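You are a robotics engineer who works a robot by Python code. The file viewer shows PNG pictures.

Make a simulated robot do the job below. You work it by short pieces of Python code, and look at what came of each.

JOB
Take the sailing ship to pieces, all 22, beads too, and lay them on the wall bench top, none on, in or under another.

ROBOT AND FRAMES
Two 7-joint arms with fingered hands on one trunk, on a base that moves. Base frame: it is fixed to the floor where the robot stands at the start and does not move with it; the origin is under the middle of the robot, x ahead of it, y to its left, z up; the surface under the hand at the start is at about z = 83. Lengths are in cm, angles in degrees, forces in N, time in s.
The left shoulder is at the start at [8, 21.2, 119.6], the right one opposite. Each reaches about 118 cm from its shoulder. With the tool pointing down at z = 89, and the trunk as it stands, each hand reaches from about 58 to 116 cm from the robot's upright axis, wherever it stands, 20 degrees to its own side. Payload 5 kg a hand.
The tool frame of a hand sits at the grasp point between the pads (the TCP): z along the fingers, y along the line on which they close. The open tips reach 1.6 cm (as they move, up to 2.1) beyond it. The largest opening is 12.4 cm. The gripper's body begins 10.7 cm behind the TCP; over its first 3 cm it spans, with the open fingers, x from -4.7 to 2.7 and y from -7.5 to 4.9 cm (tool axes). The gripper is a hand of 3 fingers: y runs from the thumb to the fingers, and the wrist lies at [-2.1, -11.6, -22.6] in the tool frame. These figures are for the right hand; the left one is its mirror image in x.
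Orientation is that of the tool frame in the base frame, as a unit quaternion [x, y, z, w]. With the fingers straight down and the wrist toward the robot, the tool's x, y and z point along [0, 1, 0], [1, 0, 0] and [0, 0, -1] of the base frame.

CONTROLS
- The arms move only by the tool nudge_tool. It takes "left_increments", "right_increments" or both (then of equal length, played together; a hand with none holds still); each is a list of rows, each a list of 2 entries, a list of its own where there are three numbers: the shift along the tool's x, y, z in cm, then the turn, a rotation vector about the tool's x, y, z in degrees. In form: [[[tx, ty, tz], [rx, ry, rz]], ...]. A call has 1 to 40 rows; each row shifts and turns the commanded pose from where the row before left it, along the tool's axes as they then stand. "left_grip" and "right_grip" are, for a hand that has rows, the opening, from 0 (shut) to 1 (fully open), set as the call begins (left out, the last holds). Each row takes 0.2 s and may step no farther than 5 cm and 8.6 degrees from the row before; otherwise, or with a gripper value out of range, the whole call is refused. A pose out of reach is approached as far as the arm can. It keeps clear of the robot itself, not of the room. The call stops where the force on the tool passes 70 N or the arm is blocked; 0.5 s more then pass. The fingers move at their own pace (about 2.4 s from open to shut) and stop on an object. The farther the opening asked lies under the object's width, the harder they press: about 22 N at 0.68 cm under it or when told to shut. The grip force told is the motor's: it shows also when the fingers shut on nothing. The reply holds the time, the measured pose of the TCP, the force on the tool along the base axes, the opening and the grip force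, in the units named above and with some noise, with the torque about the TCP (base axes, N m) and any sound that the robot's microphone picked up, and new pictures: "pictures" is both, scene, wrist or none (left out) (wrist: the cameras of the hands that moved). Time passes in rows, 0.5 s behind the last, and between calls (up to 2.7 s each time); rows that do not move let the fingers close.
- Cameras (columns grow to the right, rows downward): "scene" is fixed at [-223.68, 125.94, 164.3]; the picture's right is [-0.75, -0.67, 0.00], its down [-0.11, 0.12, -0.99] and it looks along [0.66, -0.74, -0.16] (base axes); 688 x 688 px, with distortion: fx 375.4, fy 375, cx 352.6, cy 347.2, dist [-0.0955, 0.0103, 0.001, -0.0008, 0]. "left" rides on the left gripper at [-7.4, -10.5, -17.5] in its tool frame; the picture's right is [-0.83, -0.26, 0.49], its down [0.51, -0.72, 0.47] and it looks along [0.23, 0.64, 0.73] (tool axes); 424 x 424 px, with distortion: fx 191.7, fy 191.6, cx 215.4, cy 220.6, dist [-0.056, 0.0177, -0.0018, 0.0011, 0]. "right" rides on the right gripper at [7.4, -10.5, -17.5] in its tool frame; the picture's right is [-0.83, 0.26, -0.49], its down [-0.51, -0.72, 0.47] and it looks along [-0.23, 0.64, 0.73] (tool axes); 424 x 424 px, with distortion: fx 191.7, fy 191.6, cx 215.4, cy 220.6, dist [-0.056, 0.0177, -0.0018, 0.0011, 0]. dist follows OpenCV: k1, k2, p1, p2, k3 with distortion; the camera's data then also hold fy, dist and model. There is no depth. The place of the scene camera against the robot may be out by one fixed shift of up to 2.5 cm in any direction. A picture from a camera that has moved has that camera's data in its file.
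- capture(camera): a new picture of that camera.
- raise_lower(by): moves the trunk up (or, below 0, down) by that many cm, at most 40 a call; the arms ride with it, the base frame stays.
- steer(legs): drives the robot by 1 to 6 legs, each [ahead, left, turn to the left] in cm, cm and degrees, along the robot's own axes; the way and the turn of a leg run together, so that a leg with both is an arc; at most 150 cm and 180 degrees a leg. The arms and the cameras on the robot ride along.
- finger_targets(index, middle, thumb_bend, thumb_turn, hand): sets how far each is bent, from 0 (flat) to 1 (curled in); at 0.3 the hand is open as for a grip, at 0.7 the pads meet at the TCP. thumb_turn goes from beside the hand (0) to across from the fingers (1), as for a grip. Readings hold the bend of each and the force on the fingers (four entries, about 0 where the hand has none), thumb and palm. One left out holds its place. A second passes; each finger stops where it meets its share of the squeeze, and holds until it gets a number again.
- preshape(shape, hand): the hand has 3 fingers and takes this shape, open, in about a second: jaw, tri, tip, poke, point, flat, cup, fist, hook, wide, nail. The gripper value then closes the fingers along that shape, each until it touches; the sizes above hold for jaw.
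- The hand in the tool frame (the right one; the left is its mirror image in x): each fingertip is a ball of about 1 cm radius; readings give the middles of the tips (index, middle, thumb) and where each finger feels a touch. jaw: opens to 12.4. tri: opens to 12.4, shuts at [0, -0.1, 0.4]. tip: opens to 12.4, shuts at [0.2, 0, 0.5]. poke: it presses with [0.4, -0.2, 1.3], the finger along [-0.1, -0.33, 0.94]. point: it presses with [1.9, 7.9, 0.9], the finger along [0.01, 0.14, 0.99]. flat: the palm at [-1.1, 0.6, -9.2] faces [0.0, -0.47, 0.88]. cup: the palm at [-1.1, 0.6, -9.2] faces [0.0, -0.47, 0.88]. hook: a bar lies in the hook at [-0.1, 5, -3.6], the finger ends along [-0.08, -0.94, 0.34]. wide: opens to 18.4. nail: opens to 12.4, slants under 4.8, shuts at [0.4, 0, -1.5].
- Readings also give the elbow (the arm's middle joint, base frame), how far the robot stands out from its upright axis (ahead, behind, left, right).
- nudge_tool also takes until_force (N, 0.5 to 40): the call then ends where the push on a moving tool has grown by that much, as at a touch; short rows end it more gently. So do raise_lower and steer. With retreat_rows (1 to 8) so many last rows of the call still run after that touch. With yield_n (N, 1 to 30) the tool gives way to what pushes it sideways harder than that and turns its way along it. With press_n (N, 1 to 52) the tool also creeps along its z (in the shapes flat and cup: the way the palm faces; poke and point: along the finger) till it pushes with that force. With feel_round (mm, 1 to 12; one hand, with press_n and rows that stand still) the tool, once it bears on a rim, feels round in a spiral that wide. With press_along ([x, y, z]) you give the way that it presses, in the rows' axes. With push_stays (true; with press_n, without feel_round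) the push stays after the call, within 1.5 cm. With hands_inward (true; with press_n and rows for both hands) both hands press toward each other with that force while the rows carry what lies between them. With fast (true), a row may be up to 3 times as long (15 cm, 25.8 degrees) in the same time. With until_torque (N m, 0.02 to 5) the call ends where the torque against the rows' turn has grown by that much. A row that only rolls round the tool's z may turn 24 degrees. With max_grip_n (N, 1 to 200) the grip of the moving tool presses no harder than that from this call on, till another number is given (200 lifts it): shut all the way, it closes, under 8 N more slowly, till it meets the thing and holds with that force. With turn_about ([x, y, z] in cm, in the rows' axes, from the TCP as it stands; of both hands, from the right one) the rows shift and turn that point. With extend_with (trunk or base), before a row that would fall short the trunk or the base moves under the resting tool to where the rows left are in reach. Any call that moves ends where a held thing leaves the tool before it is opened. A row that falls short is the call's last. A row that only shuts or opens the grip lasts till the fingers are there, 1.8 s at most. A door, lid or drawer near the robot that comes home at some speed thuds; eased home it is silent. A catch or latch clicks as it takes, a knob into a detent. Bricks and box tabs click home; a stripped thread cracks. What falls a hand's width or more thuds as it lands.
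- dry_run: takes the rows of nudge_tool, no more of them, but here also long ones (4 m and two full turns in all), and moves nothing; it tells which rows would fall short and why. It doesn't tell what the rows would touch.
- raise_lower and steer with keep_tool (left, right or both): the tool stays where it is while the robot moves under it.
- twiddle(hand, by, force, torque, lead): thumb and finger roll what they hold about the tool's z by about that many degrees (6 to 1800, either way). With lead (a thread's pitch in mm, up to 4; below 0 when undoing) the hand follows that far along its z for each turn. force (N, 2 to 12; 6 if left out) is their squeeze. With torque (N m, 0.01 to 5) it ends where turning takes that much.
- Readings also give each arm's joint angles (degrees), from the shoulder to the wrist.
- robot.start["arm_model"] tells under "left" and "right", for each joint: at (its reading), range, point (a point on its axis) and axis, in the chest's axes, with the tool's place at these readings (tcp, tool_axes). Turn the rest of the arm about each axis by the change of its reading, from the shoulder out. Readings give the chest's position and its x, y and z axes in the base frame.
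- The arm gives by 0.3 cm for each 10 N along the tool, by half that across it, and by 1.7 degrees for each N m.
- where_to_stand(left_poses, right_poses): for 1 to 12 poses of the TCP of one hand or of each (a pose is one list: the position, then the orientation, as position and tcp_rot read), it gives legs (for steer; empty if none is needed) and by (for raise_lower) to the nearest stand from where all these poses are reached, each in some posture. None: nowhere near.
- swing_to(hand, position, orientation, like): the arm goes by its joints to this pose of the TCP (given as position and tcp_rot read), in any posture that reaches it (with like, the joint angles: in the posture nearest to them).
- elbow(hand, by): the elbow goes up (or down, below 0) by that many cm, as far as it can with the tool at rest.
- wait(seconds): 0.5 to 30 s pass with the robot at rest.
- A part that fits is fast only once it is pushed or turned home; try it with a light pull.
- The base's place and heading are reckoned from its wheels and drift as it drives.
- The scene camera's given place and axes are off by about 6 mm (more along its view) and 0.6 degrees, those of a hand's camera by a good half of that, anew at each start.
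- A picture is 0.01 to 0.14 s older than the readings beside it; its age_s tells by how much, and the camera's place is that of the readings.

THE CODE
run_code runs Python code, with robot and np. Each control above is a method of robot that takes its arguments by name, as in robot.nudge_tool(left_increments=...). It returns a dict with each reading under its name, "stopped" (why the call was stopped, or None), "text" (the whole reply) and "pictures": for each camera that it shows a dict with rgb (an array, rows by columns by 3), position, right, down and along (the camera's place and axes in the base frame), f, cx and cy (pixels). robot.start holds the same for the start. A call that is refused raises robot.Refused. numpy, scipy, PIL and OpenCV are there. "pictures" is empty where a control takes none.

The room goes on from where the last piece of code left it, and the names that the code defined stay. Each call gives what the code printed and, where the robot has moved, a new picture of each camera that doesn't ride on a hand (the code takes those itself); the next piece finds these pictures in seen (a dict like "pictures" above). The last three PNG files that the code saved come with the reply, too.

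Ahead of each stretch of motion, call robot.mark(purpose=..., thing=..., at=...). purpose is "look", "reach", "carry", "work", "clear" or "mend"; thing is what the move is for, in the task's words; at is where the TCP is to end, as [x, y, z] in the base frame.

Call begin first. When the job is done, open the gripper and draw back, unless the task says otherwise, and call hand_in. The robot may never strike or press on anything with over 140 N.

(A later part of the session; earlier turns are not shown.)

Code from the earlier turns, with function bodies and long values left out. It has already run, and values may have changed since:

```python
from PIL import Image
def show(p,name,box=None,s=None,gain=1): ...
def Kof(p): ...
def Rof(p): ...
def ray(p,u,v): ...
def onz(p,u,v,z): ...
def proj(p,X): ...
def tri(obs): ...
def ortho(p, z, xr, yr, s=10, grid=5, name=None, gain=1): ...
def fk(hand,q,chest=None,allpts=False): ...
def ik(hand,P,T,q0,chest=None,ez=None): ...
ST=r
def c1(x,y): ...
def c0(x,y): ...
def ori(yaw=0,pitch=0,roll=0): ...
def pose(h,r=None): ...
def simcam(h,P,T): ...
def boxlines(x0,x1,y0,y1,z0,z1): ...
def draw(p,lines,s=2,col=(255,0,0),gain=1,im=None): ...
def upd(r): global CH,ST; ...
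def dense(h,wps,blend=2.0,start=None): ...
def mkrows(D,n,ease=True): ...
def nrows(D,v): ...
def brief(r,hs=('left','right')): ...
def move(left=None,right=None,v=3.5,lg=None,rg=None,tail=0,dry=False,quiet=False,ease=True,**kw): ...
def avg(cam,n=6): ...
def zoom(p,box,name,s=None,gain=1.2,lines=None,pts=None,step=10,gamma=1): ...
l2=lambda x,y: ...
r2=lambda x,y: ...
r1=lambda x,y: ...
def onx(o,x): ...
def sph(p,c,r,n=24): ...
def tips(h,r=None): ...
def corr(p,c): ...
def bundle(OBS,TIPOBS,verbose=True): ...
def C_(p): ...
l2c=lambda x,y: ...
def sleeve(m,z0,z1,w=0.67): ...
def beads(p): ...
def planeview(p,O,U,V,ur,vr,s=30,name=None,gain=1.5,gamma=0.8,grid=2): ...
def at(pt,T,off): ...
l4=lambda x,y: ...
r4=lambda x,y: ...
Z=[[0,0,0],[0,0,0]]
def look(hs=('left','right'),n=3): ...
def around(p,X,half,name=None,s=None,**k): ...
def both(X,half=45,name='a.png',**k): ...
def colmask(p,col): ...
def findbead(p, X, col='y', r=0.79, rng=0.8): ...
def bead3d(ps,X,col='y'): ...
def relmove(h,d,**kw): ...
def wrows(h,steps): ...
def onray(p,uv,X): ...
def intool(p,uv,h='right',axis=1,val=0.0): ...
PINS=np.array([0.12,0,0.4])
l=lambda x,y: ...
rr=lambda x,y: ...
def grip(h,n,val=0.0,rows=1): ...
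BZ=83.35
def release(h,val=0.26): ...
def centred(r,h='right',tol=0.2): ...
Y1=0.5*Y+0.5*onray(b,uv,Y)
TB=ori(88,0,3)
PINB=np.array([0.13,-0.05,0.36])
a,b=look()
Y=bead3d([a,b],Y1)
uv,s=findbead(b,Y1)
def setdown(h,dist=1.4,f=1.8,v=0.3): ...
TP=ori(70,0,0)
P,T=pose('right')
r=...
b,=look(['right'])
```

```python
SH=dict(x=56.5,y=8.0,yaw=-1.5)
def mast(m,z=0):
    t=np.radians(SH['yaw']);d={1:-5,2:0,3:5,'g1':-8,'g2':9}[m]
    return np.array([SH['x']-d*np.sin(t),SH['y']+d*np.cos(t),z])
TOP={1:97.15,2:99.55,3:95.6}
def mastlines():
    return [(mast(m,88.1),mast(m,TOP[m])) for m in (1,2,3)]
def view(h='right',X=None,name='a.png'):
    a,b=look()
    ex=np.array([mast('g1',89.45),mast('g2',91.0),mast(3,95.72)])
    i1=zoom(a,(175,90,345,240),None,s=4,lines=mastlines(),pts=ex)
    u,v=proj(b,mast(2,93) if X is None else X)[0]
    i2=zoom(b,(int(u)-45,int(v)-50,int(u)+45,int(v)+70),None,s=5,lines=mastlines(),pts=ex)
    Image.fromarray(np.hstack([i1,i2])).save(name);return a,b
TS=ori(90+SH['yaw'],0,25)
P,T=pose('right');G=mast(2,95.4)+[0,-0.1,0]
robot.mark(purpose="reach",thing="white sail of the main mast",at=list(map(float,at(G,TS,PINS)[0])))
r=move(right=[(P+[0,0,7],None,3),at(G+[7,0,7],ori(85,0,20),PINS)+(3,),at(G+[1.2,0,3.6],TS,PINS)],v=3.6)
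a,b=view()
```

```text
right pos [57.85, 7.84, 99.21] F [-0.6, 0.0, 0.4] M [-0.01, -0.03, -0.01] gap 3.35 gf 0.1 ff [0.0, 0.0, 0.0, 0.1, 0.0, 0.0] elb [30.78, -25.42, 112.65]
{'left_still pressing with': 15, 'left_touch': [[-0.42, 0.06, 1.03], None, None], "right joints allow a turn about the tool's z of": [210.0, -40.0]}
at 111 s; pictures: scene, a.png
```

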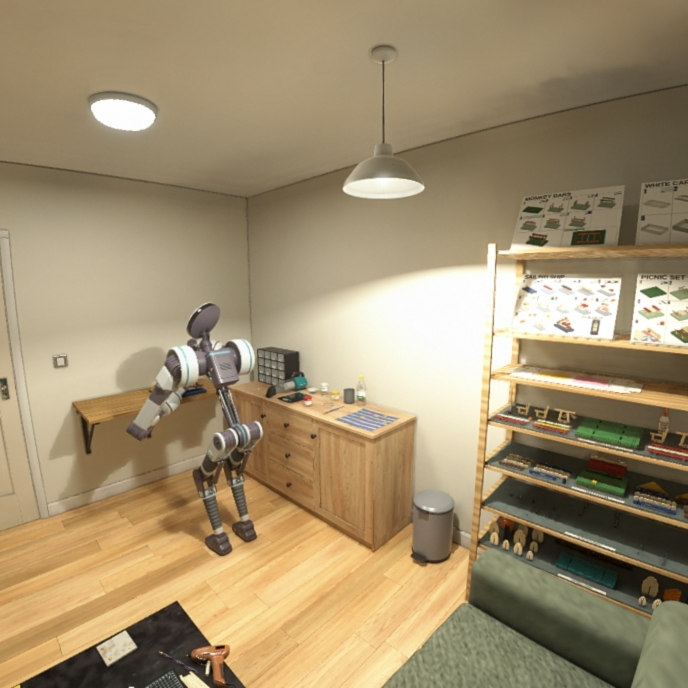

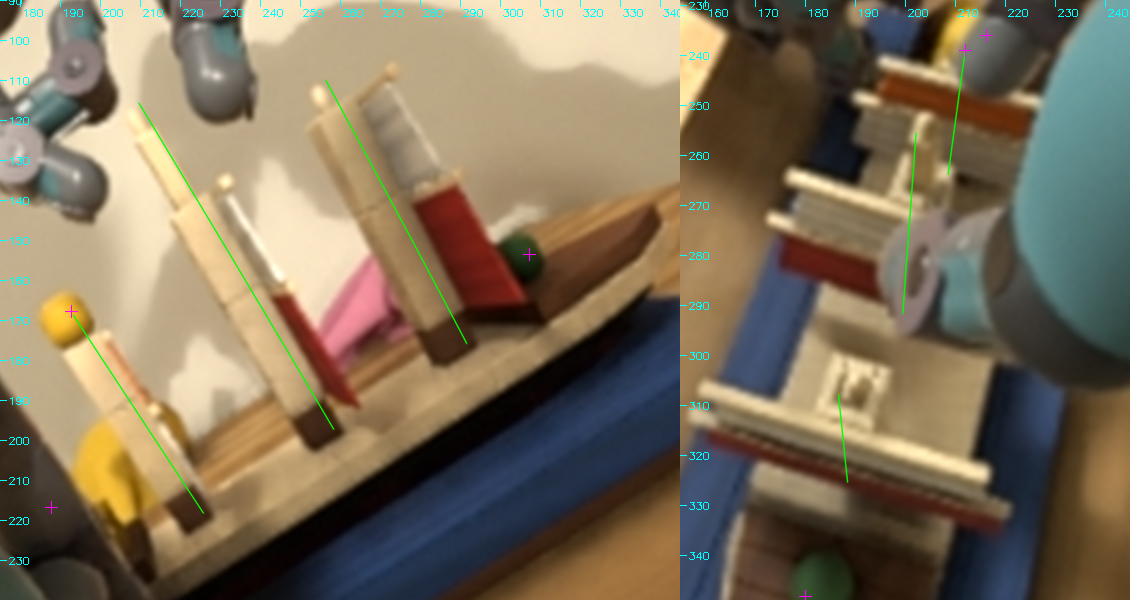

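```python
SH.update(x=56.7,y=8.22,yaw=-1.0)
def held(r,h='right',f=1.5): return r[h+'_finger forces'][0]>f and r[h+'_finger forces'][4]>f and r['stopped'] is None
def takesail(m,zb,zg,name,place,yaw=80,n=7):
    # zb: bottom of the piece, zg: height of the pinch
    TS=ori(90+SH['yaw'],0,25);G=mast(m,zg)+[0,-0.1,0]
    r=move(right=[at(G,TS,PINS)],v=1.5,until_force=4,quiet=True)
    if r['stopped']: brief(r,['right']);return False
    r=grip('right',n)
    if not held(r): r=upd(robot.nudge_tool(right_increments=[Z]*3));brief(r,['right'])
    if not held(r): return False
    TP=ori(yaw,0,25);hz=zg-zb;E=np.array([place[0],place[1],BZ+hz])
    robot.mark(purpose="carry",thing=name,at=list(map(float,at(E,TP,PINS)[0])))
    P,T=pose('right');up=TOP[m]+0.9-zb
    r=move(right=[(P+[0,0,up],None)],v=1.6,quiet=True,until_force=6)
    if not held(r): brief(r,['right']);return False
    return E,TP,hz
def putsail(E,TP,hz,name,via=None):
    P,T=pose('right');pin=P+T@PINS
    W=(via or [])+[at([E[0],E[1],BZ+hz+7],TP,PINS)+(4,),at(E+[0,0,0.7],TP,PINS)]
    r=move(right=W,v=3.5)
    if not held(r): return False
    r=setdown('right',1.2)
    robot.mark(purpose="clear",thing=name,at=list(map(float,E+[0,0,7])))
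    release('right');return True
o=takesail(2,93.3,95.3,"white sail of the main mast",(61,-18))
print(o)
if o:
    putsail(*o,"white sail of the main mast",via=[at([60,-6,101],ori(85,0,25),PINS)+(5,)])
b,=look(['right']);zoom(b,(100,190,280,340),'a.png',s=4);
```

```text
right pos [57.02, 8.21, 95.58] F [0.8, -0.1, -0.1] M [0.02, -0.01, -0.02] gap 1.06 gf 6.8 ff [5.8, 0.0, 0.0, 0.0, 5.8, 0.1] elb [30.44, -25.89, 110.74]
{'left_mean force': [0.08, 0.2, 15.3], 'left_still pressing with': 15, 'left_touch': [[-0.38, -0.02, 0.94], None, None], 'right_mean force': [-0.13, -0.05, 0.38], 'right_touch': [[0.15, 0.69, 0.57], None, [0.05, -0.71, 0.33]], "right joints allow a turn about the tool's z of": [210.0, -50.0]}
[[0.26, 1.37, 0.5], [-1.21, -0.39, -6.22], [-0.07, -1.61, 0.2]]
(array([ 61.  , -18.  ,  85.35]), array([[-0.89,  0.17, -0.42],
       [ 0.16,  0.98,  0.07],
       [ 0.42,  0.  , -0.91]]), 2.0)
right pos [61.53, -17.99, 86.37] F [0.7, -0.1, 0.0] M [-0.01, -0.03, 0.02] gap 1.03 gf 7.5 ff [5.8, 0.0, 0.1, 0.1, 5.8, 0.1] elb [26.74, -30.47, 109.63]
{'left_still pressing with': 15, 'left_touch': [[-0.47, -0.02, 0.99], None, None], 'right_touch': [[0.15, 0.7, 0.44], None, [0.1, -0.69, 0.36]], "right joints allow a turn about the tool's z of": [210.0, -20.0]}
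STOPPED: stopped in row 4 (right hand): the force on the tool changed by as much as was asked; the commanded pose now lies on the row's line, as far along as the tool got
right pos [61.46, -17.96, 85.41] F [0.5, -0.5, 1.9] M [0.03, -0.01, -0.01] gap 1.02 gf 6.8 ff [6.1, 0.0, 0.0, 0.0, 6.1, 0.1] elb [26.55, -29.95, 108.86]
{'left_still pressing with': 15, 'left_touch': [[-0.44, 0.0, 1.09], None, None], 'right_touch': [[0.15, 0.72, 0.55], None, [0.12, -0.67, 0.32]], "right joints allow a turn about the tool's z of": [210.0, -20.0], 'stopped in row 4 (right hand)': "the force on the tool changed by as much as was asked; the commanded pose now lies on the row's line, as far along as the tool got"}
at 125 s; pictures: scene, a.png
```

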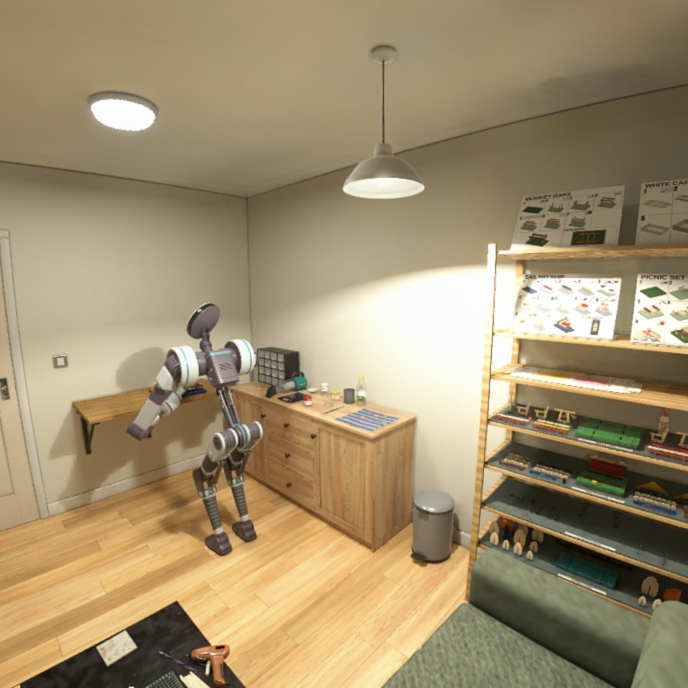

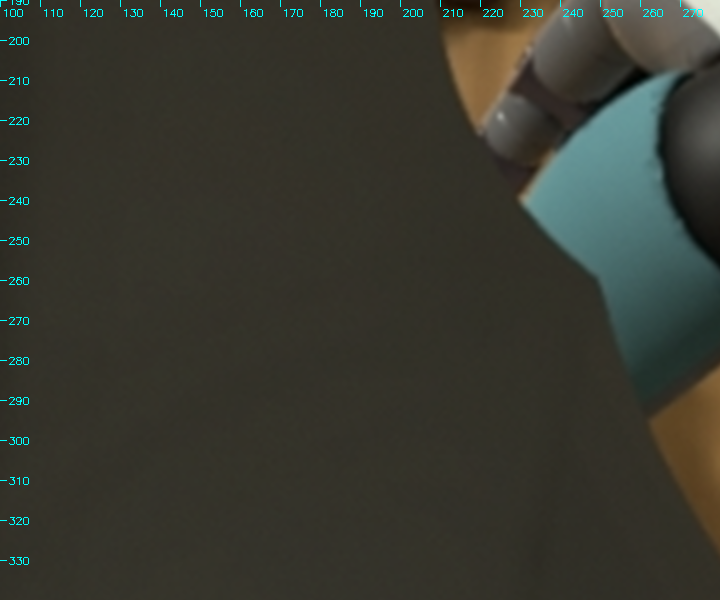

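```python
def hover(m,zg,name,via=None,up=7,dz=3.6,lean=25):
    TS=ori(90+SH['yaw'],0,lean);P,T=pose('right');G=mast(m,zg)+[0,-0.1,0]
    robot.mark(purpose="reach",thing=name,at=list(map(float,at(G,TS,PINS)[0])))
    return move(right=[(P+[0,0,up],None,3)]+(via or [])+[at(G+[1.2,0,dz],TS,PINS)],v=3.6)
r=hover(1,95.3,"white sail of the fore mast",via=[at([60,-3,101],ori(87,0,25),PINS)+(3,)]);print(r['right_joint angles'])
a,b=view(X=mast(1,93));zoom(a,(230,60,424,260),'b.png');zoom(b,(0,200,424,424),'c.png');
```

```text
right pos [58.32, 3.06, 99.3] F [0.0, 0.1, -0.1] M [0.01, -0.01, 0.0] gap 3.1 gf 0.1 ff [0.0, 0.0, 0.1, 0.0, 0.0, 0.1] elb [29.79, -27.09, 112.63]
{'left_still pressing with': 15, 'left_touch': [[-0.39, 0.13, 0.95], None, None], "right joints allow a turn about the tool's z of": [210.0, -40.0]}
[108.5, 37.5, -69.5, 69.3, 120.4, -95.7, -44.9]
at 127 s; pictures: scene, a.png, b.png, c.png
```

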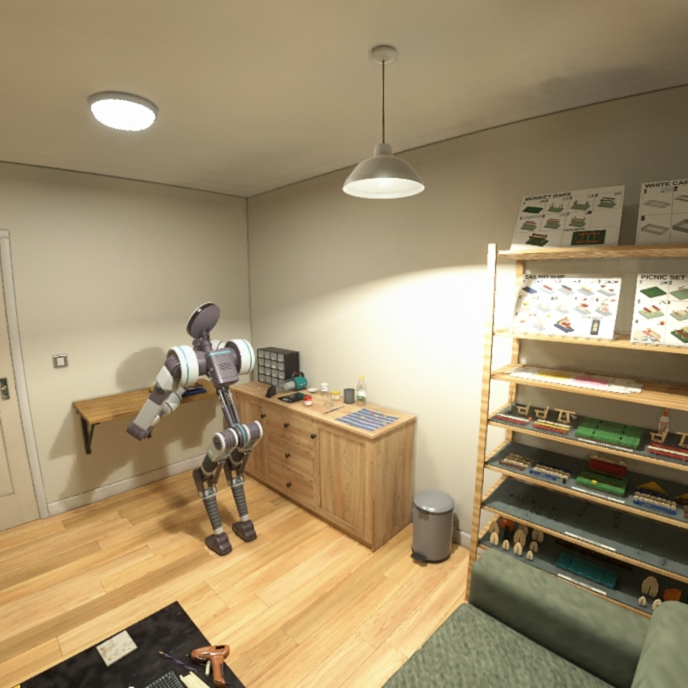

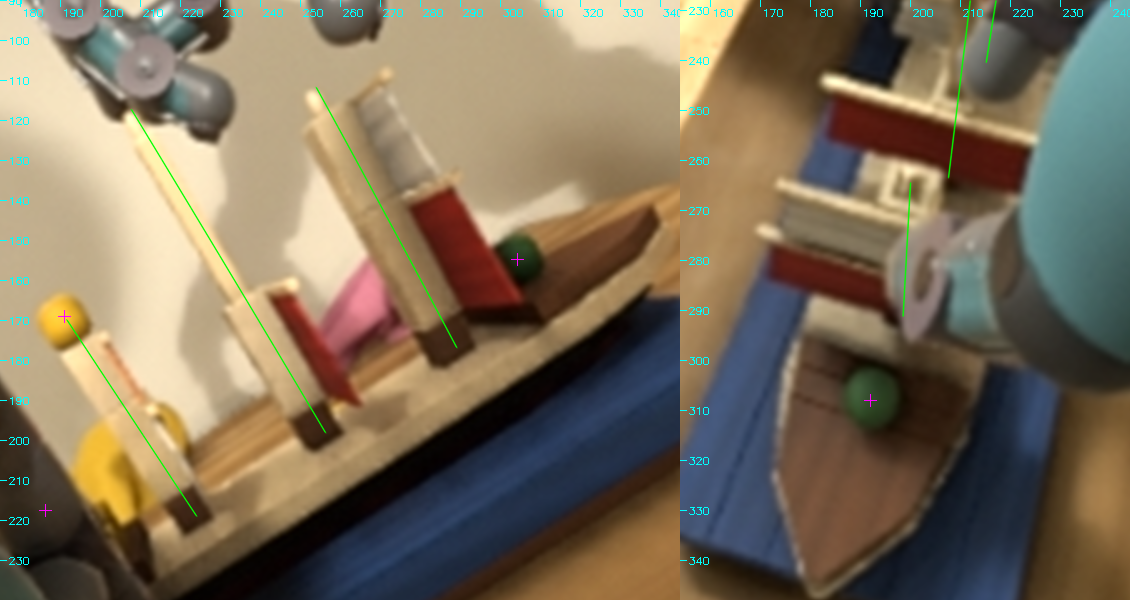

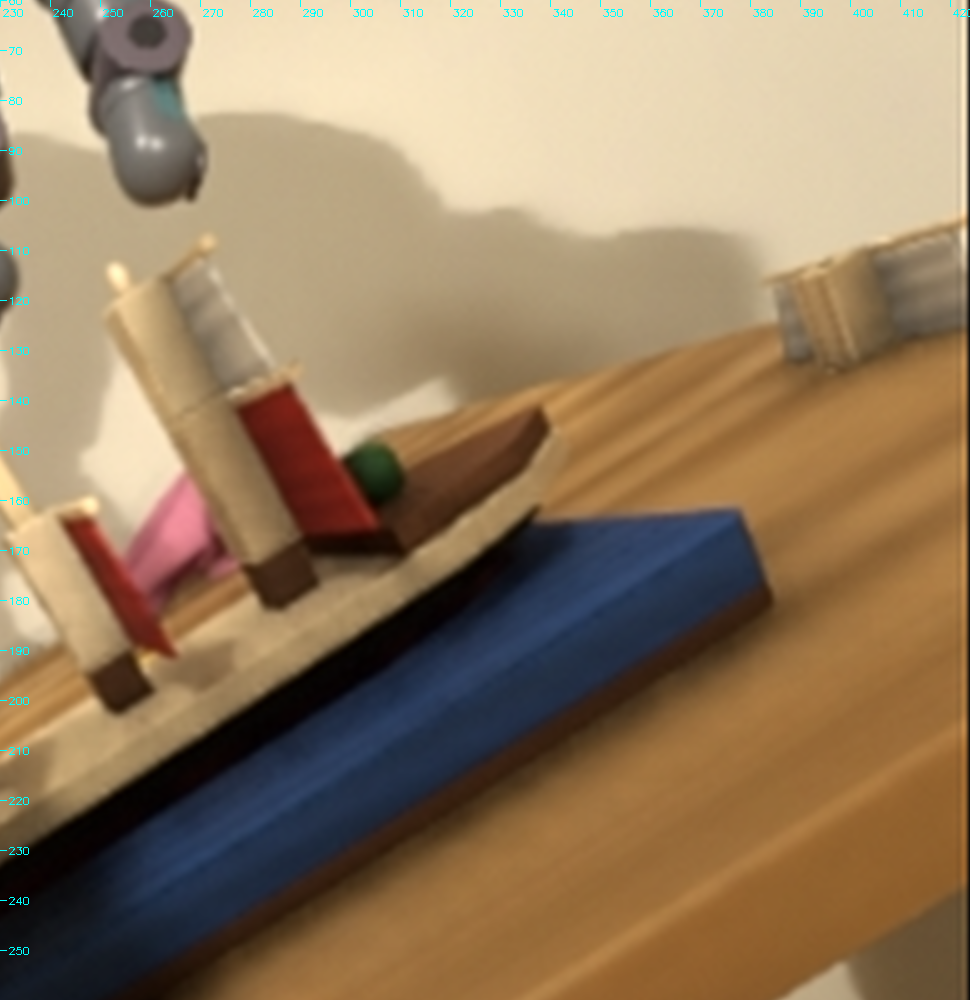

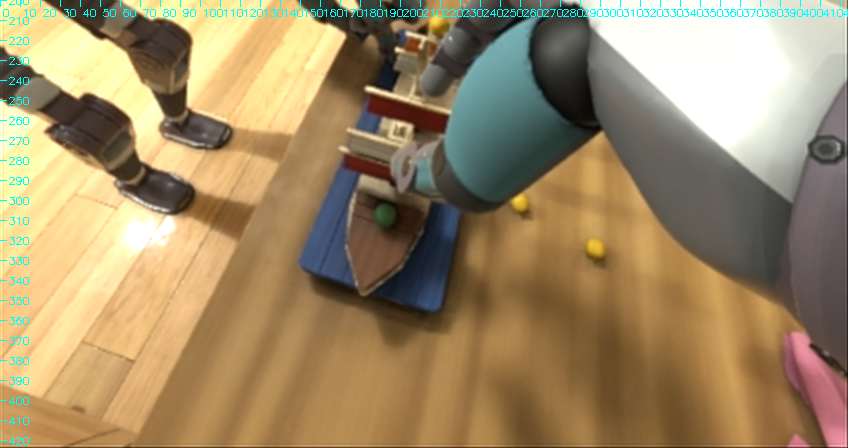

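```python
nm="white sail of the fore mast"
o=takesail(1,93.3,95.3,nm,(72,-16.5),yaw=45)
if o: putsail(*o,nm)
b,=look(['right']);zoom(b,(100,190,280,340),'a.png',s=4);
```

```text
right pos [57.02, 3.2, 95.62] F [0.6, -0.2, 0.9] M [0.02, 0.01, 0.02] gap 0.97 gf 7.1 ff [5.4, 0.0, 0.0, 0.1, 5.3, 0.0] elb [28.84, -27.93, 110.27]
{'left_mean force': [0.2, 0.25, 15.22], 'left_still pressing with': 15, 'left_touch': [[-0.38, 0.05, 1.02], None, None], 'right_mean force': [0.0, -0.08, -0.04], 'right_touch': [[0.19, 0.6, 0.5], None, [0.14, -0.78, 0.34]], "right joints allow a turn about the tool's z of": [210.0, -50.0]}
[[0.3, 1.2, 0.51], [-1.29, -0.53, -6.14], [0.03, -1.58, 0.28]]
right pos [71.81, -16.78, 86.46] F [0.5, -0.1, 0.0] M [0.0, 0.05, -0.01] gap 0.93 gf 7.2 ff [5.7, 0.1, 0.0, 0.0, 5.7, 0.1] elb [27.88, -28.73, 109.19]
{'left_still pressing with': 15, 'left_touch': [[-0.39, 0.02, 1.01], None, None], 'right_touch': [[0.17, 0.64, 0.49], None, [0.05, -0.84, 0.3]], "right joints allow a turn about the tool's z of": [150.0, -10.0]}
right pos [71.84, -16.76, 85.17] F [0.6, -0.8, 0.0] M [-0.01, 0.0, 0.02] gap 0.93 gf 7.1 ff [5.8, 0.0, 0.1, 0.0, 6.1, 0.0] elb [28.05, -28.17, 109.05]
{'left_still pressing with': 15, 'left_touch': [[-0.33, -0.08, 0.98], None, None], 'right_touch': [[0.23, 0.62, 0.5], None, [0.04, -0.74, 0.33]], "right joints allow a turn about the tool's z of": [150.0, -10.0]}
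at 139 s; pictures: scene, a.png
```

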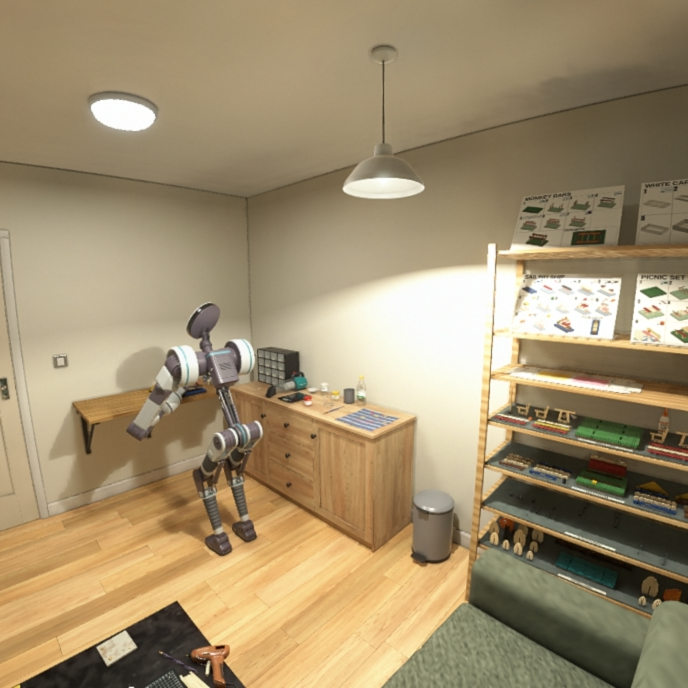

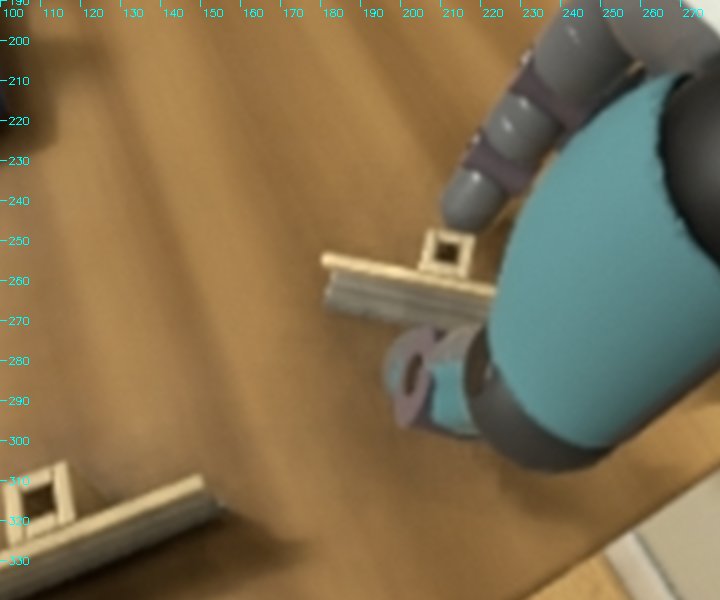

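```python
Y3=mast(3,95.72);TB=ori(65,0,0);PINB=np.array([0.1,-0.05,0.33])
P,T=pose('right')
robot.mark(purpose="reach",thing="yellow bead of the mizzen mast",at=list(map(float,at(Y3,TB,PINB)[0])))
RW=[(P+[0,0,8],None,3),at([64,9,103.5],ori(60,0,8),PINB)+(3,),at(Y3+[0,0.3,6],TB,PINB)+(2,),at(Y3+[0,0,3],TB,PINB)]
r=move(right=RW,dry=True)
if 'every row is in reach' in r['text']:
    r=move(right=RW,v=3.6)
    a,b=look()
    Image.fromarray(np.hstack([around(q,Y3,50,s=6,pts=np.vstack([Y3,tips('right')])) for q in (a,b)])).save('a.png')
    Y=bead3d([a,b],Y3)
```

```text
16 every row is in reach
right fingertips at the last pose, as now bent (base frame): [[58.1, 15.5, 98.8], [58.2, 12.2, 105.2], [56.0, 10.6, 99.0]]
right pos [57.07, 13.04, 99.23] F [-0.3, 0.4, -0.6] M [-0.01, -0.04, 0.04] gap 3.3 gf 0.2 ff [0.1, 0.0, 0.0, 0.1, 0.1, 0.1] elb [26.42, -32.14, 114.91]
{'left_still pressing with': 15, 'left_touch': [[-0.43, -0.01, 1.02], None, None], "right joints allow a turn about the tool's z of": [190.0, -160.0]}
bead [57.03 13.36 95.54] shift [ 0.24  0.14 -0.18] [array([-0.1,  0. ]), array([-0. ,  0.1])] [np.float64(2.01), np.float64(1.91)]
at 143 s; pictures: scene, a.png
```

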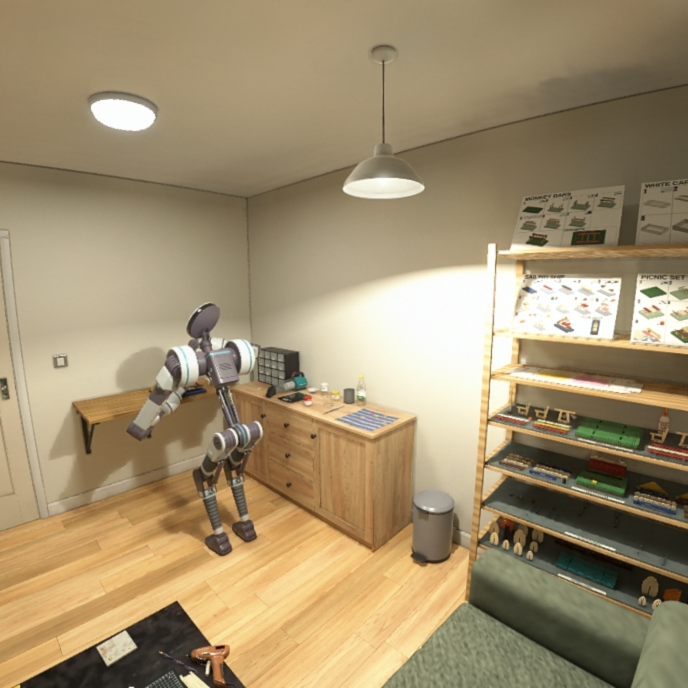

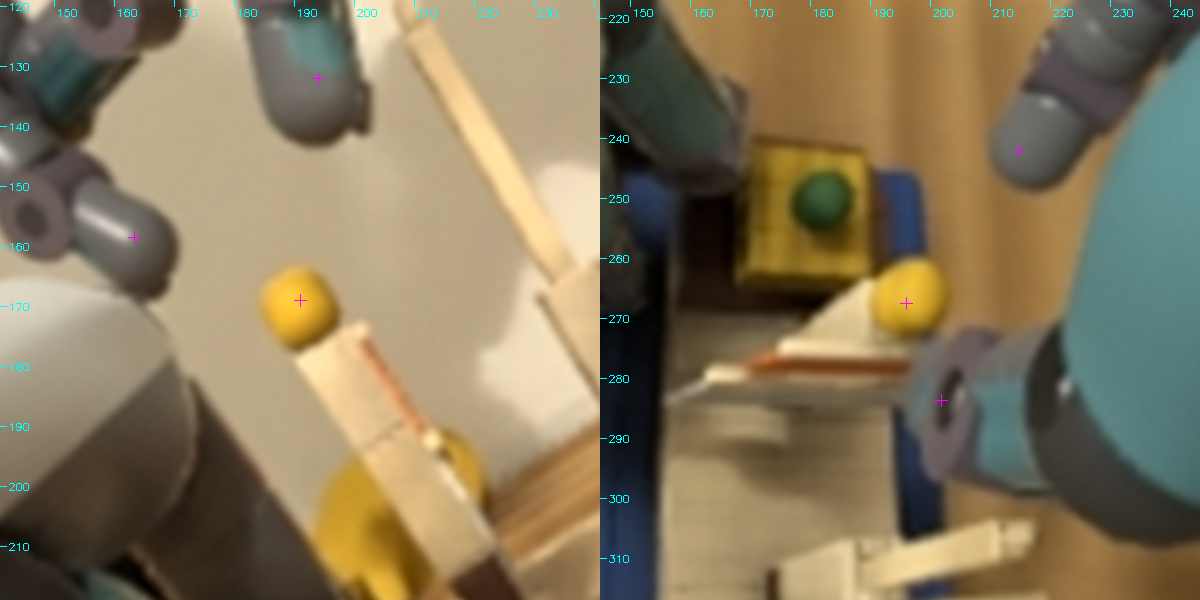

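```python
Y3=np.array([57.0,13.35,95.6])
r=move(right=[at(Y3,TB,PINB)],v=1.2)
a,b=look()
Image.fromarray(np.hstack([around(q,Y3,30,s=10,pts=np.vstack([Y3,tips('right')])) for q in (a,b)])).save('a.png')
P,T=pose('right');Y=bead3d([a,b],Y3);uv,s=findbead(b,Y3);print(T.T@(Y-P),T.T@(onray(b,uv,Y)-P),uv,r['right_fingertips'])
```

```text
right pos [57.16, 13.34, 95.9] F [-0.1, 0.3, -0.1] M [0.01, -0.01, -0.01] gap 3.3 gf 0.2 ff [0.0, 0.0, 0.0, 0.1, 0.0, 0.0] elb [26.43, -31.9, 113.5]
{'left_still pressing with': 15, 'left_touch': [[-0.37, -0.02, 1.0], None, None], "right joints allow a turn about the tool's z of": [170.0, -160.0]}
bead [57.04 13.39 95.56] shift [ 0.04  0.04 -0.04] [array([-0.3,  0.1]), array([-0. ,  0.4])] [np.float64(1.95), np.float64(1.9)]
[ 0.13 -0.    0.34] [0.15 0.03 0.32] [210.36 260.54] [[0.15, 2.58, 0.44], [-1.23, -0.47, -5.65], [0.1, -2.75, 0.33]]
at 144 s; pictures: scene, a.png
```

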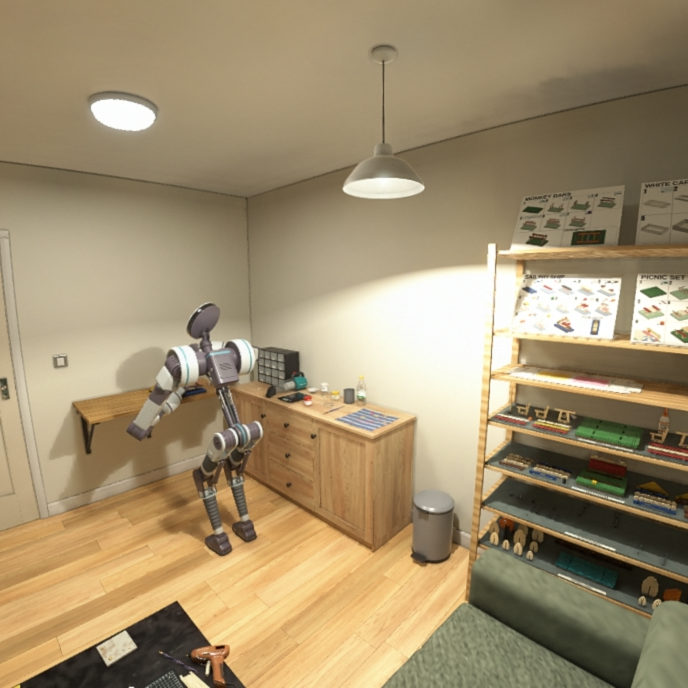

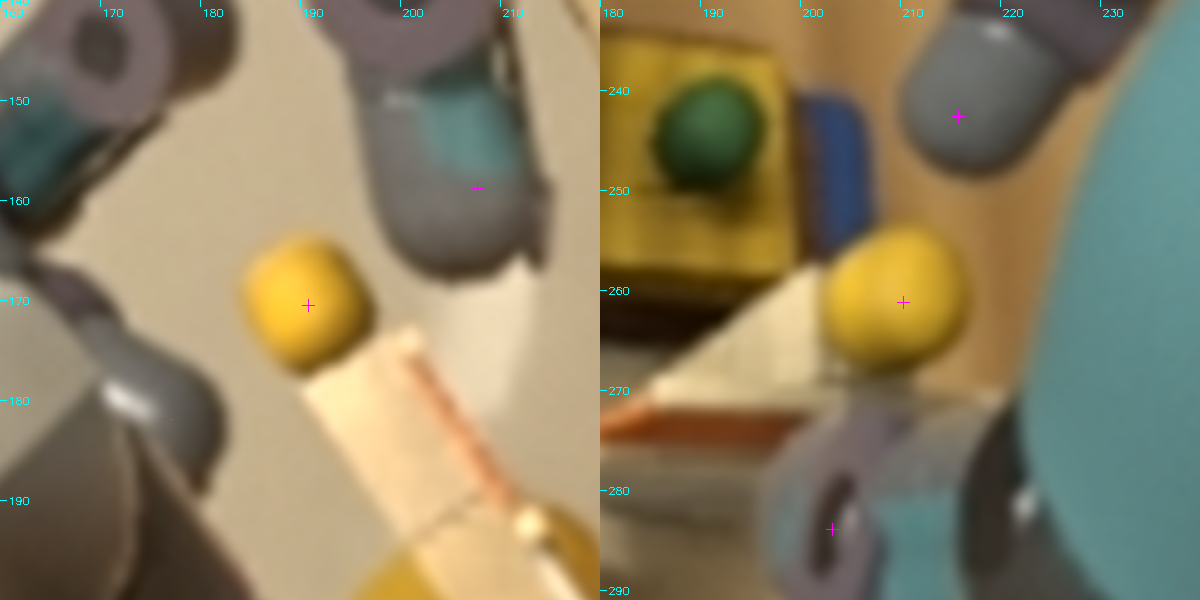

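```python
robot.mark(purpose="work",thing="pull the yellow bead off the mizzen mast",at=[57.1,13.35,97.7])
def st(r,h='right'):
    print('  z',r[h+'_position'][2],'F',r[h+'_ft_force'],'ff',r[h+'_finger forces'][0],r[h+'_finger forces'][4],'touch',r.get(h+'_touch'),'tips',r[h+'_fingertips'][0],r[h+'_fingertips'][2],r.get('heard'),r['stopped'])
def pullbead(corr,n=8,h='right'):
    r=upd(robot.nudge_tool(**{h+'_increments':[[list(corr),[0,0,0]]]+[Z]*4,h+'_grip':0.0},max_grip_n=n));st(r,h)
    if not centred(r,h,tol=0.2): return 'offcentre'
    popped='pop' in str(r.get('heard'))
    for i in range(3):
        if popped: break
        r=upd(robot.nudge_tool(**{h+'_increments':wrows(h,[[0,0,.15]]*2)}));st(r,h)
        popped='pop' in str(r.get('heard'))
        if not centred(r,h,tol=0.25): return 'lost'
        t=r[h+'_touch'];f=r[h+'_fingertips']
        if not popped and (t[0][2]+t[2][2]-f[0][2]-f[2][2])/2>0.3: return 'slipping'
    if not popped: return 'nopop'
    r=upd(robot.nudge_tool(**{h+'_increments':wrows(h,[[0,0,.4]]*4)},max_grip_n=4));st(r,h)
    return 'off'
res=pullbead([0.1,0,0]);print(res)
both(Y3+[0,0,1],half=35);
```

```text
z 95.96 F [0.3, 0.7, 0.6] ff 7.3 7.2 touch [[0.35, 0.35, 0.52], None, [-0.02, -1.0, 0.31]] tips [0.4, 0.69, 0.54] [0.07, -1.47, 0.41] None None
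off -0.07
  z 96.23 F [-0.1, 0.4, -1.4] ff 7.1 7.0 touch [[0.24, 0.34, 0.56], None, [0.01, -0.92, 0.35]] tips [0.4, 0.69, 0.54] [-0.04, -1.4, 0.43] None None
off -0.06
  z 96.55 F [0.1, -0.4, -1.5] ff 7.3 7.4 touch [[0.42, 0.39, 0.49], None, [0.03, -1.01, 0.28]] tips [0.4, 0.69, 0.54] [0.07, -1.5, 0.41] None None
off -0.01
  z 96.8 F [-0.2, -0.7, -0.7] ff 7.5 7.4 touch [[0.39, 0.39, 0.51], None, [0.0, -1.0, 0.28]] tips [0.44, 0.77, 0.48] [-0.02, -1.52, 0.31] None None
off -0.01
nopop
at 149 s; pictures: scene, a.png
```

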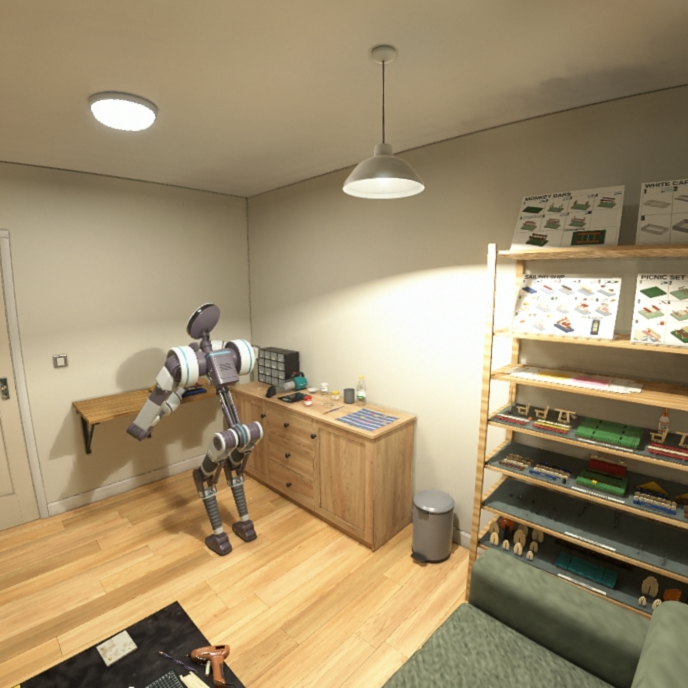

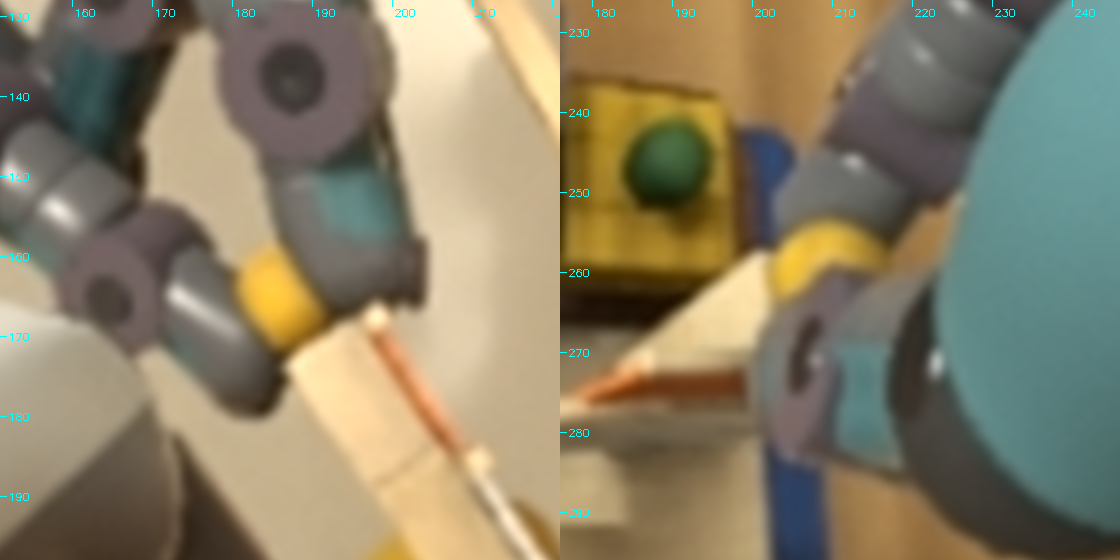

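```python
a2,b2=look()
Image.fromarray(np.hstack([zoom(q,(170,110,400,310),None,s=3) for q in (a,a2)])).save('a.png')
Image.fromarray(np.hstack([zoom(q,(130,210,270,400),None,s=4) for q in (b,b2)])).save('b.png')
brief(ST)
```

```text
left pos [51.85, 16.87, 86.23] F [-0.3, 0.4, 15.9] M [-0.07, -0.07, 0.0] gap 0.01 gf 0.1 ff [15.4, 0.0, 0.1, 0.1, 0.1, 0.0] elb [12.04, 59.45, 80.71]
right pos [57.04, 13.24, 96.8] F [-0.2, -0.7, -0.7] M [0.0, 0.03, -0.03] gap 0.17 gf 7.9 ff [7.5, 0.1, 0.0, 0.0, 7.4, 0.0] elb [26.34, -31.91, 114.08]
{'left_still pressing with': 15, 'left_touch': [[-0.42, 0.01, 0.96], None, None], 'right_touch': [[0.39, 0.39, 0.51], None, [0.0, -1.0, 0.28]], "right joints allow a turn about the tool's z of": [170.0, -160.0]}
at 149 s; pictures: a.png, b.png
```

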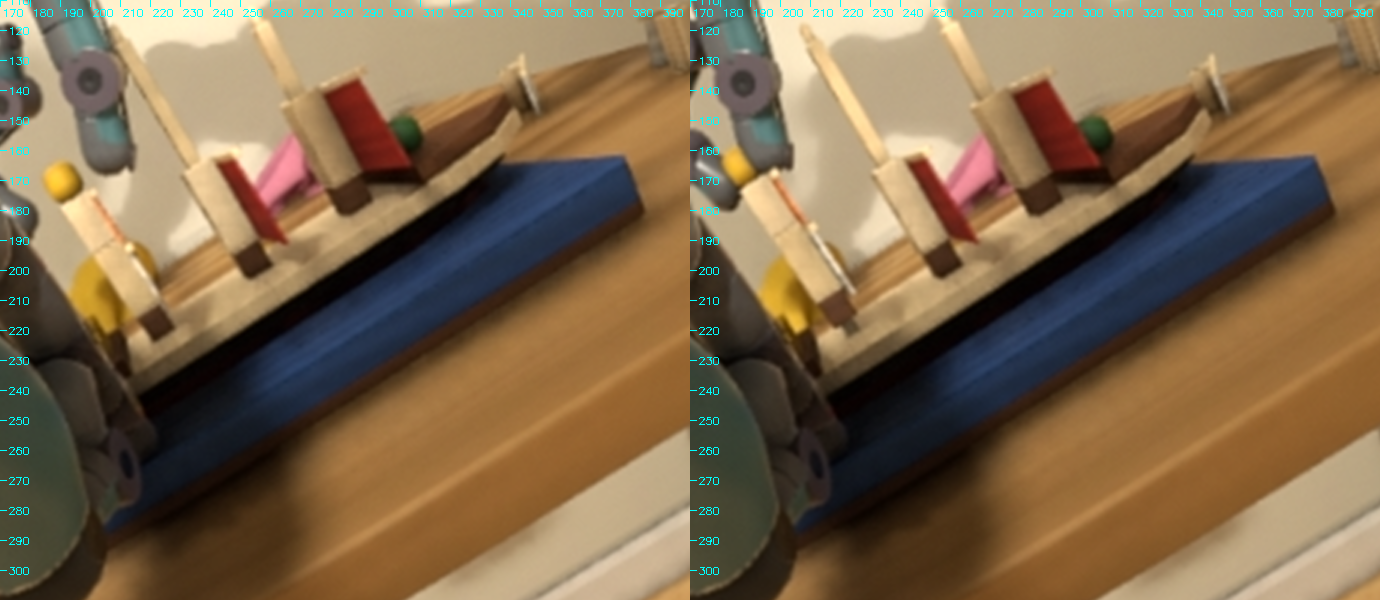

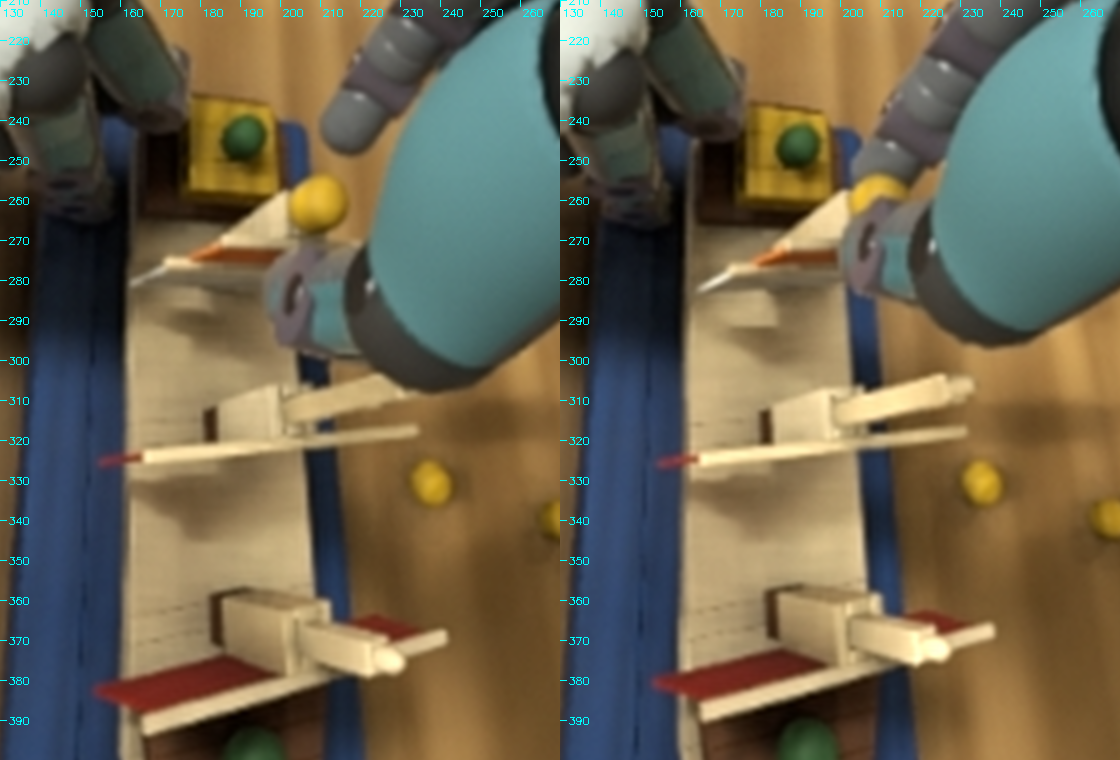

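```python
for k,o in dict(collar_bot=[(a2,170+(838-690)/3,110+327/3)],).items(): print(k,onx(o[0],56.2))
zoom(a2,(175,150,245,235),'a.png');zoom(b2,(150,240,230,300),'b.png');
TH=ori(-90,0,-70);print(TH)
PJ=np.array([0,0,0.45])
HG=np.array([54.65,12.45,91.2])
P,T=pose('left')
LW=[(P+[-1,0.3,2.5],None,1.5),at([48,14,93],ori(-60,10,-45),PJ)+(2,),at([47.5,12.45,92.5],TH,PJ)]
r=move(left=LW,dry=True)
r=move(left=LW+[at(HG,TH,PJ)],dry=True)
```

```text
collar_bot [56.2  13.71 88.6 ]
[[ 0.34  0.   -0.94]
 [ 0.   -1.   -0.  ]
 [-0.94  0.   -0.34]]
21 every row is in reach
left fingertips at the last pose, as now bent (base frame): [[47.7, 12.0, 92.1], [54.0, 12.8, 92.5], [52.7, 12.8, 94.3]]
23 every row is in reach
left fingertips at the last pose, as now bent (base frame): [[54.8, 12.0, 90.6], [61.1, 12.8, 91.1], [59.8, 12.8, 92.9]]
at 149 s; pictures: scene, a.png, b.png
```

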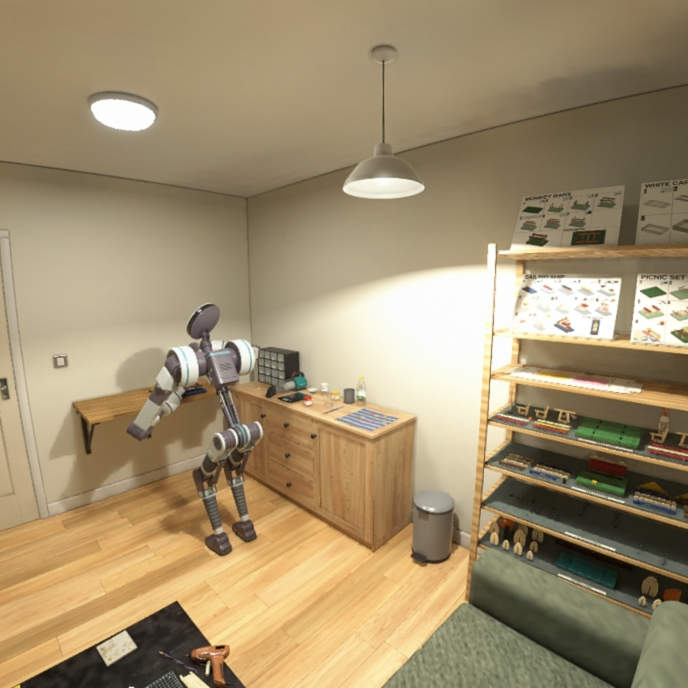

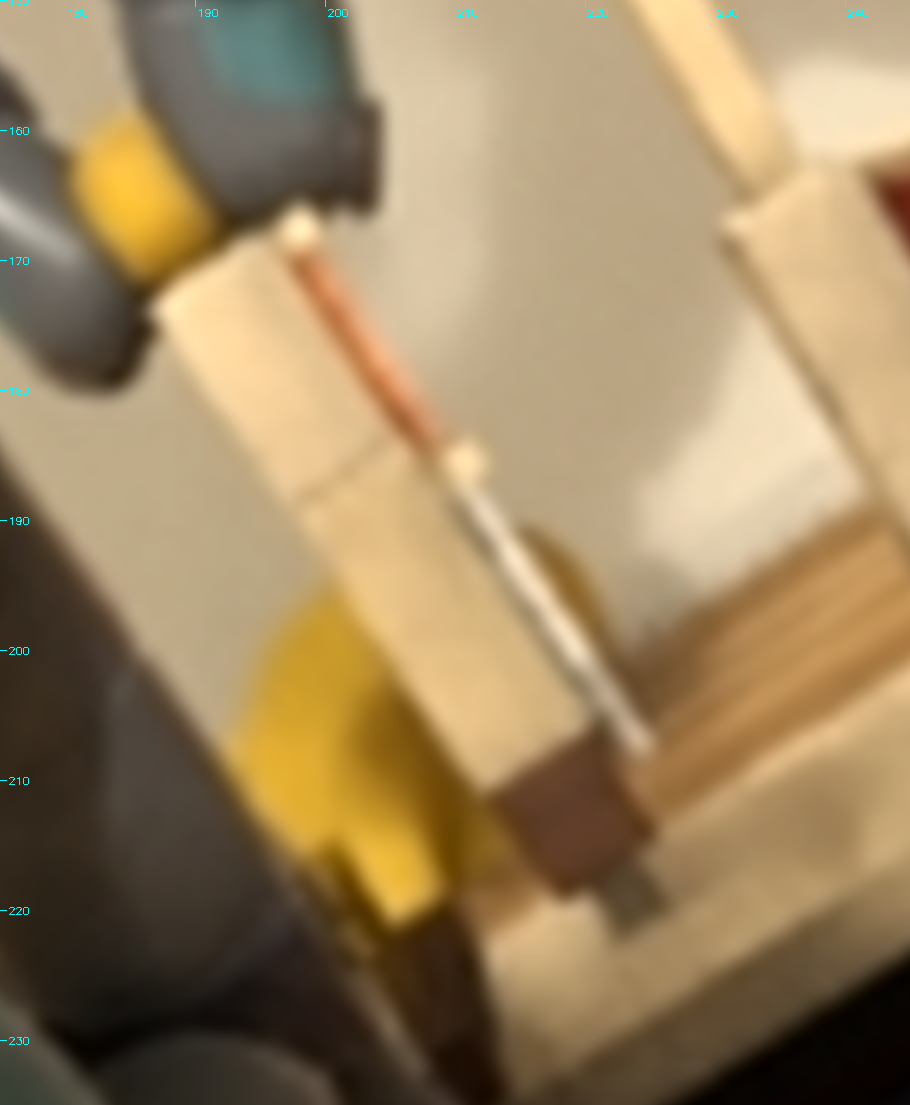

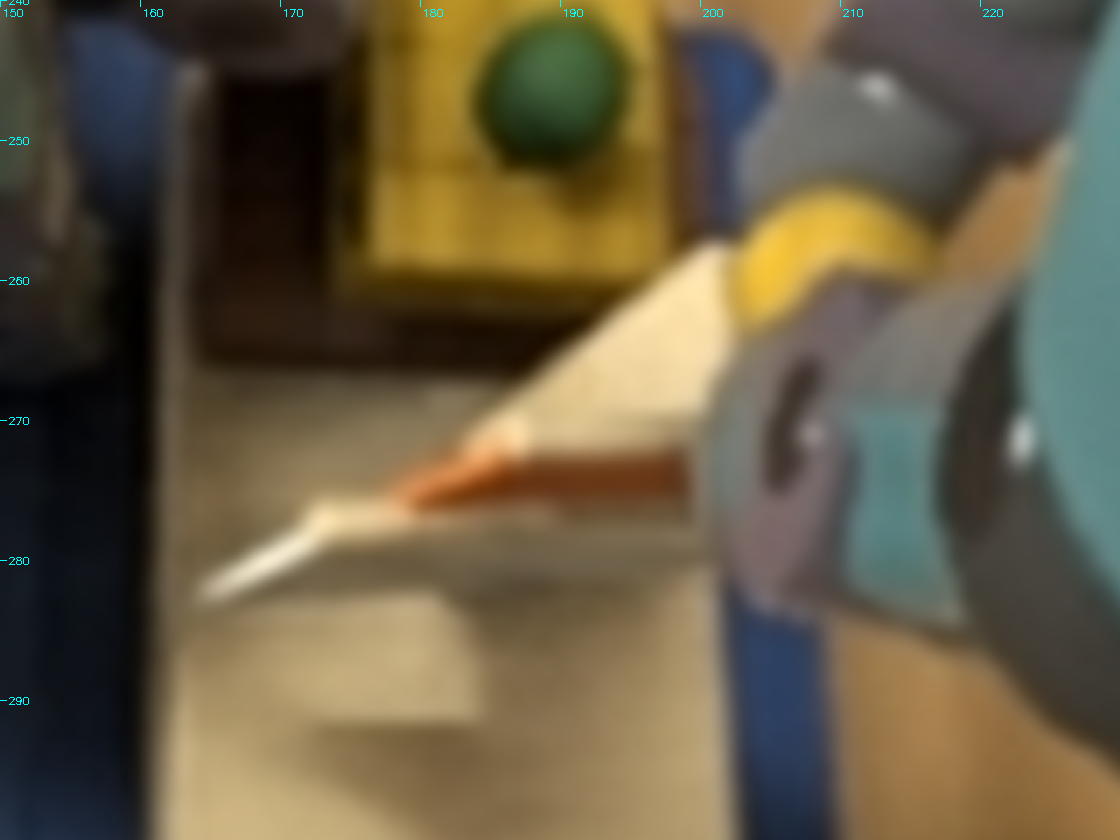

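```python
la=lambda x,y:(a2,175+x/13,150+y/13);rb=lambda x,y:(b2,150+x/14,240+y/14)
print('corner',tri([la(648,750),rb(200,600)]),'yard',tri([la(465,462),rb(318,520)]),'top yard',tri([la(298,228),rb(497,432)]))
TH=ori(-90,0,70);print(TH)
LW=[(P+[-1,0.3,2.5],None,1.5),at([48,14,93],ori(-60,12,45),PJ)+(2,),at([47.5,12.45,92.5],TH,PJ)]
r=move(left=LW,dry=True)
r=move(left=LW+[at(HG,TH,PJ)],dry=True)
q,e,el=ik('left',*at(HG,TH,PJ),np.array(ST['left_joint angles']));print(q,e,el,ST['left_joint angles'])
```

```text
corner (array([53.63, 12.46, 89.99]), [array([-0.8,  0.3]), array([-0.1,  0.8])]) yard (array([53.76, 12.45, 92.93]), [array([-0.9,  0.3]), array([-0.1,  0.9])]) top yard (array([54.38, 12.54, 95.33]), [array([-0.9,  0.3]), array([-0.1,  1. ])])
[[ 0.34  0.    0.94]
 [ 0.   -1.    0.  ]
 [ 0.94  0.   -0.34]]
17 every row is in reach
left fingertips at the last pose, as now bent (base frame): [[47.7, 12.0, 91.3], [42.6, 12.8, 95.0], [42.5, 12.8, 92.9]]
19 every row is in reach
left fingertips at the last pose, as now bent (base frame): [[54.9, 12.0, 89.9], [49.7, 12.8, 93.7], [49.6, 12.8, 91.5]]
[ 93.07  37.03 -84.69 122.72  -0.91 -48.14  -5.35] 0.0010294571546619845 [ 25.87  67.63 100.98] [57.2, 25.2, -51.5, 124.6, -16.6, -70.4, 53.1]
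at 149 s; pictures: scene
```

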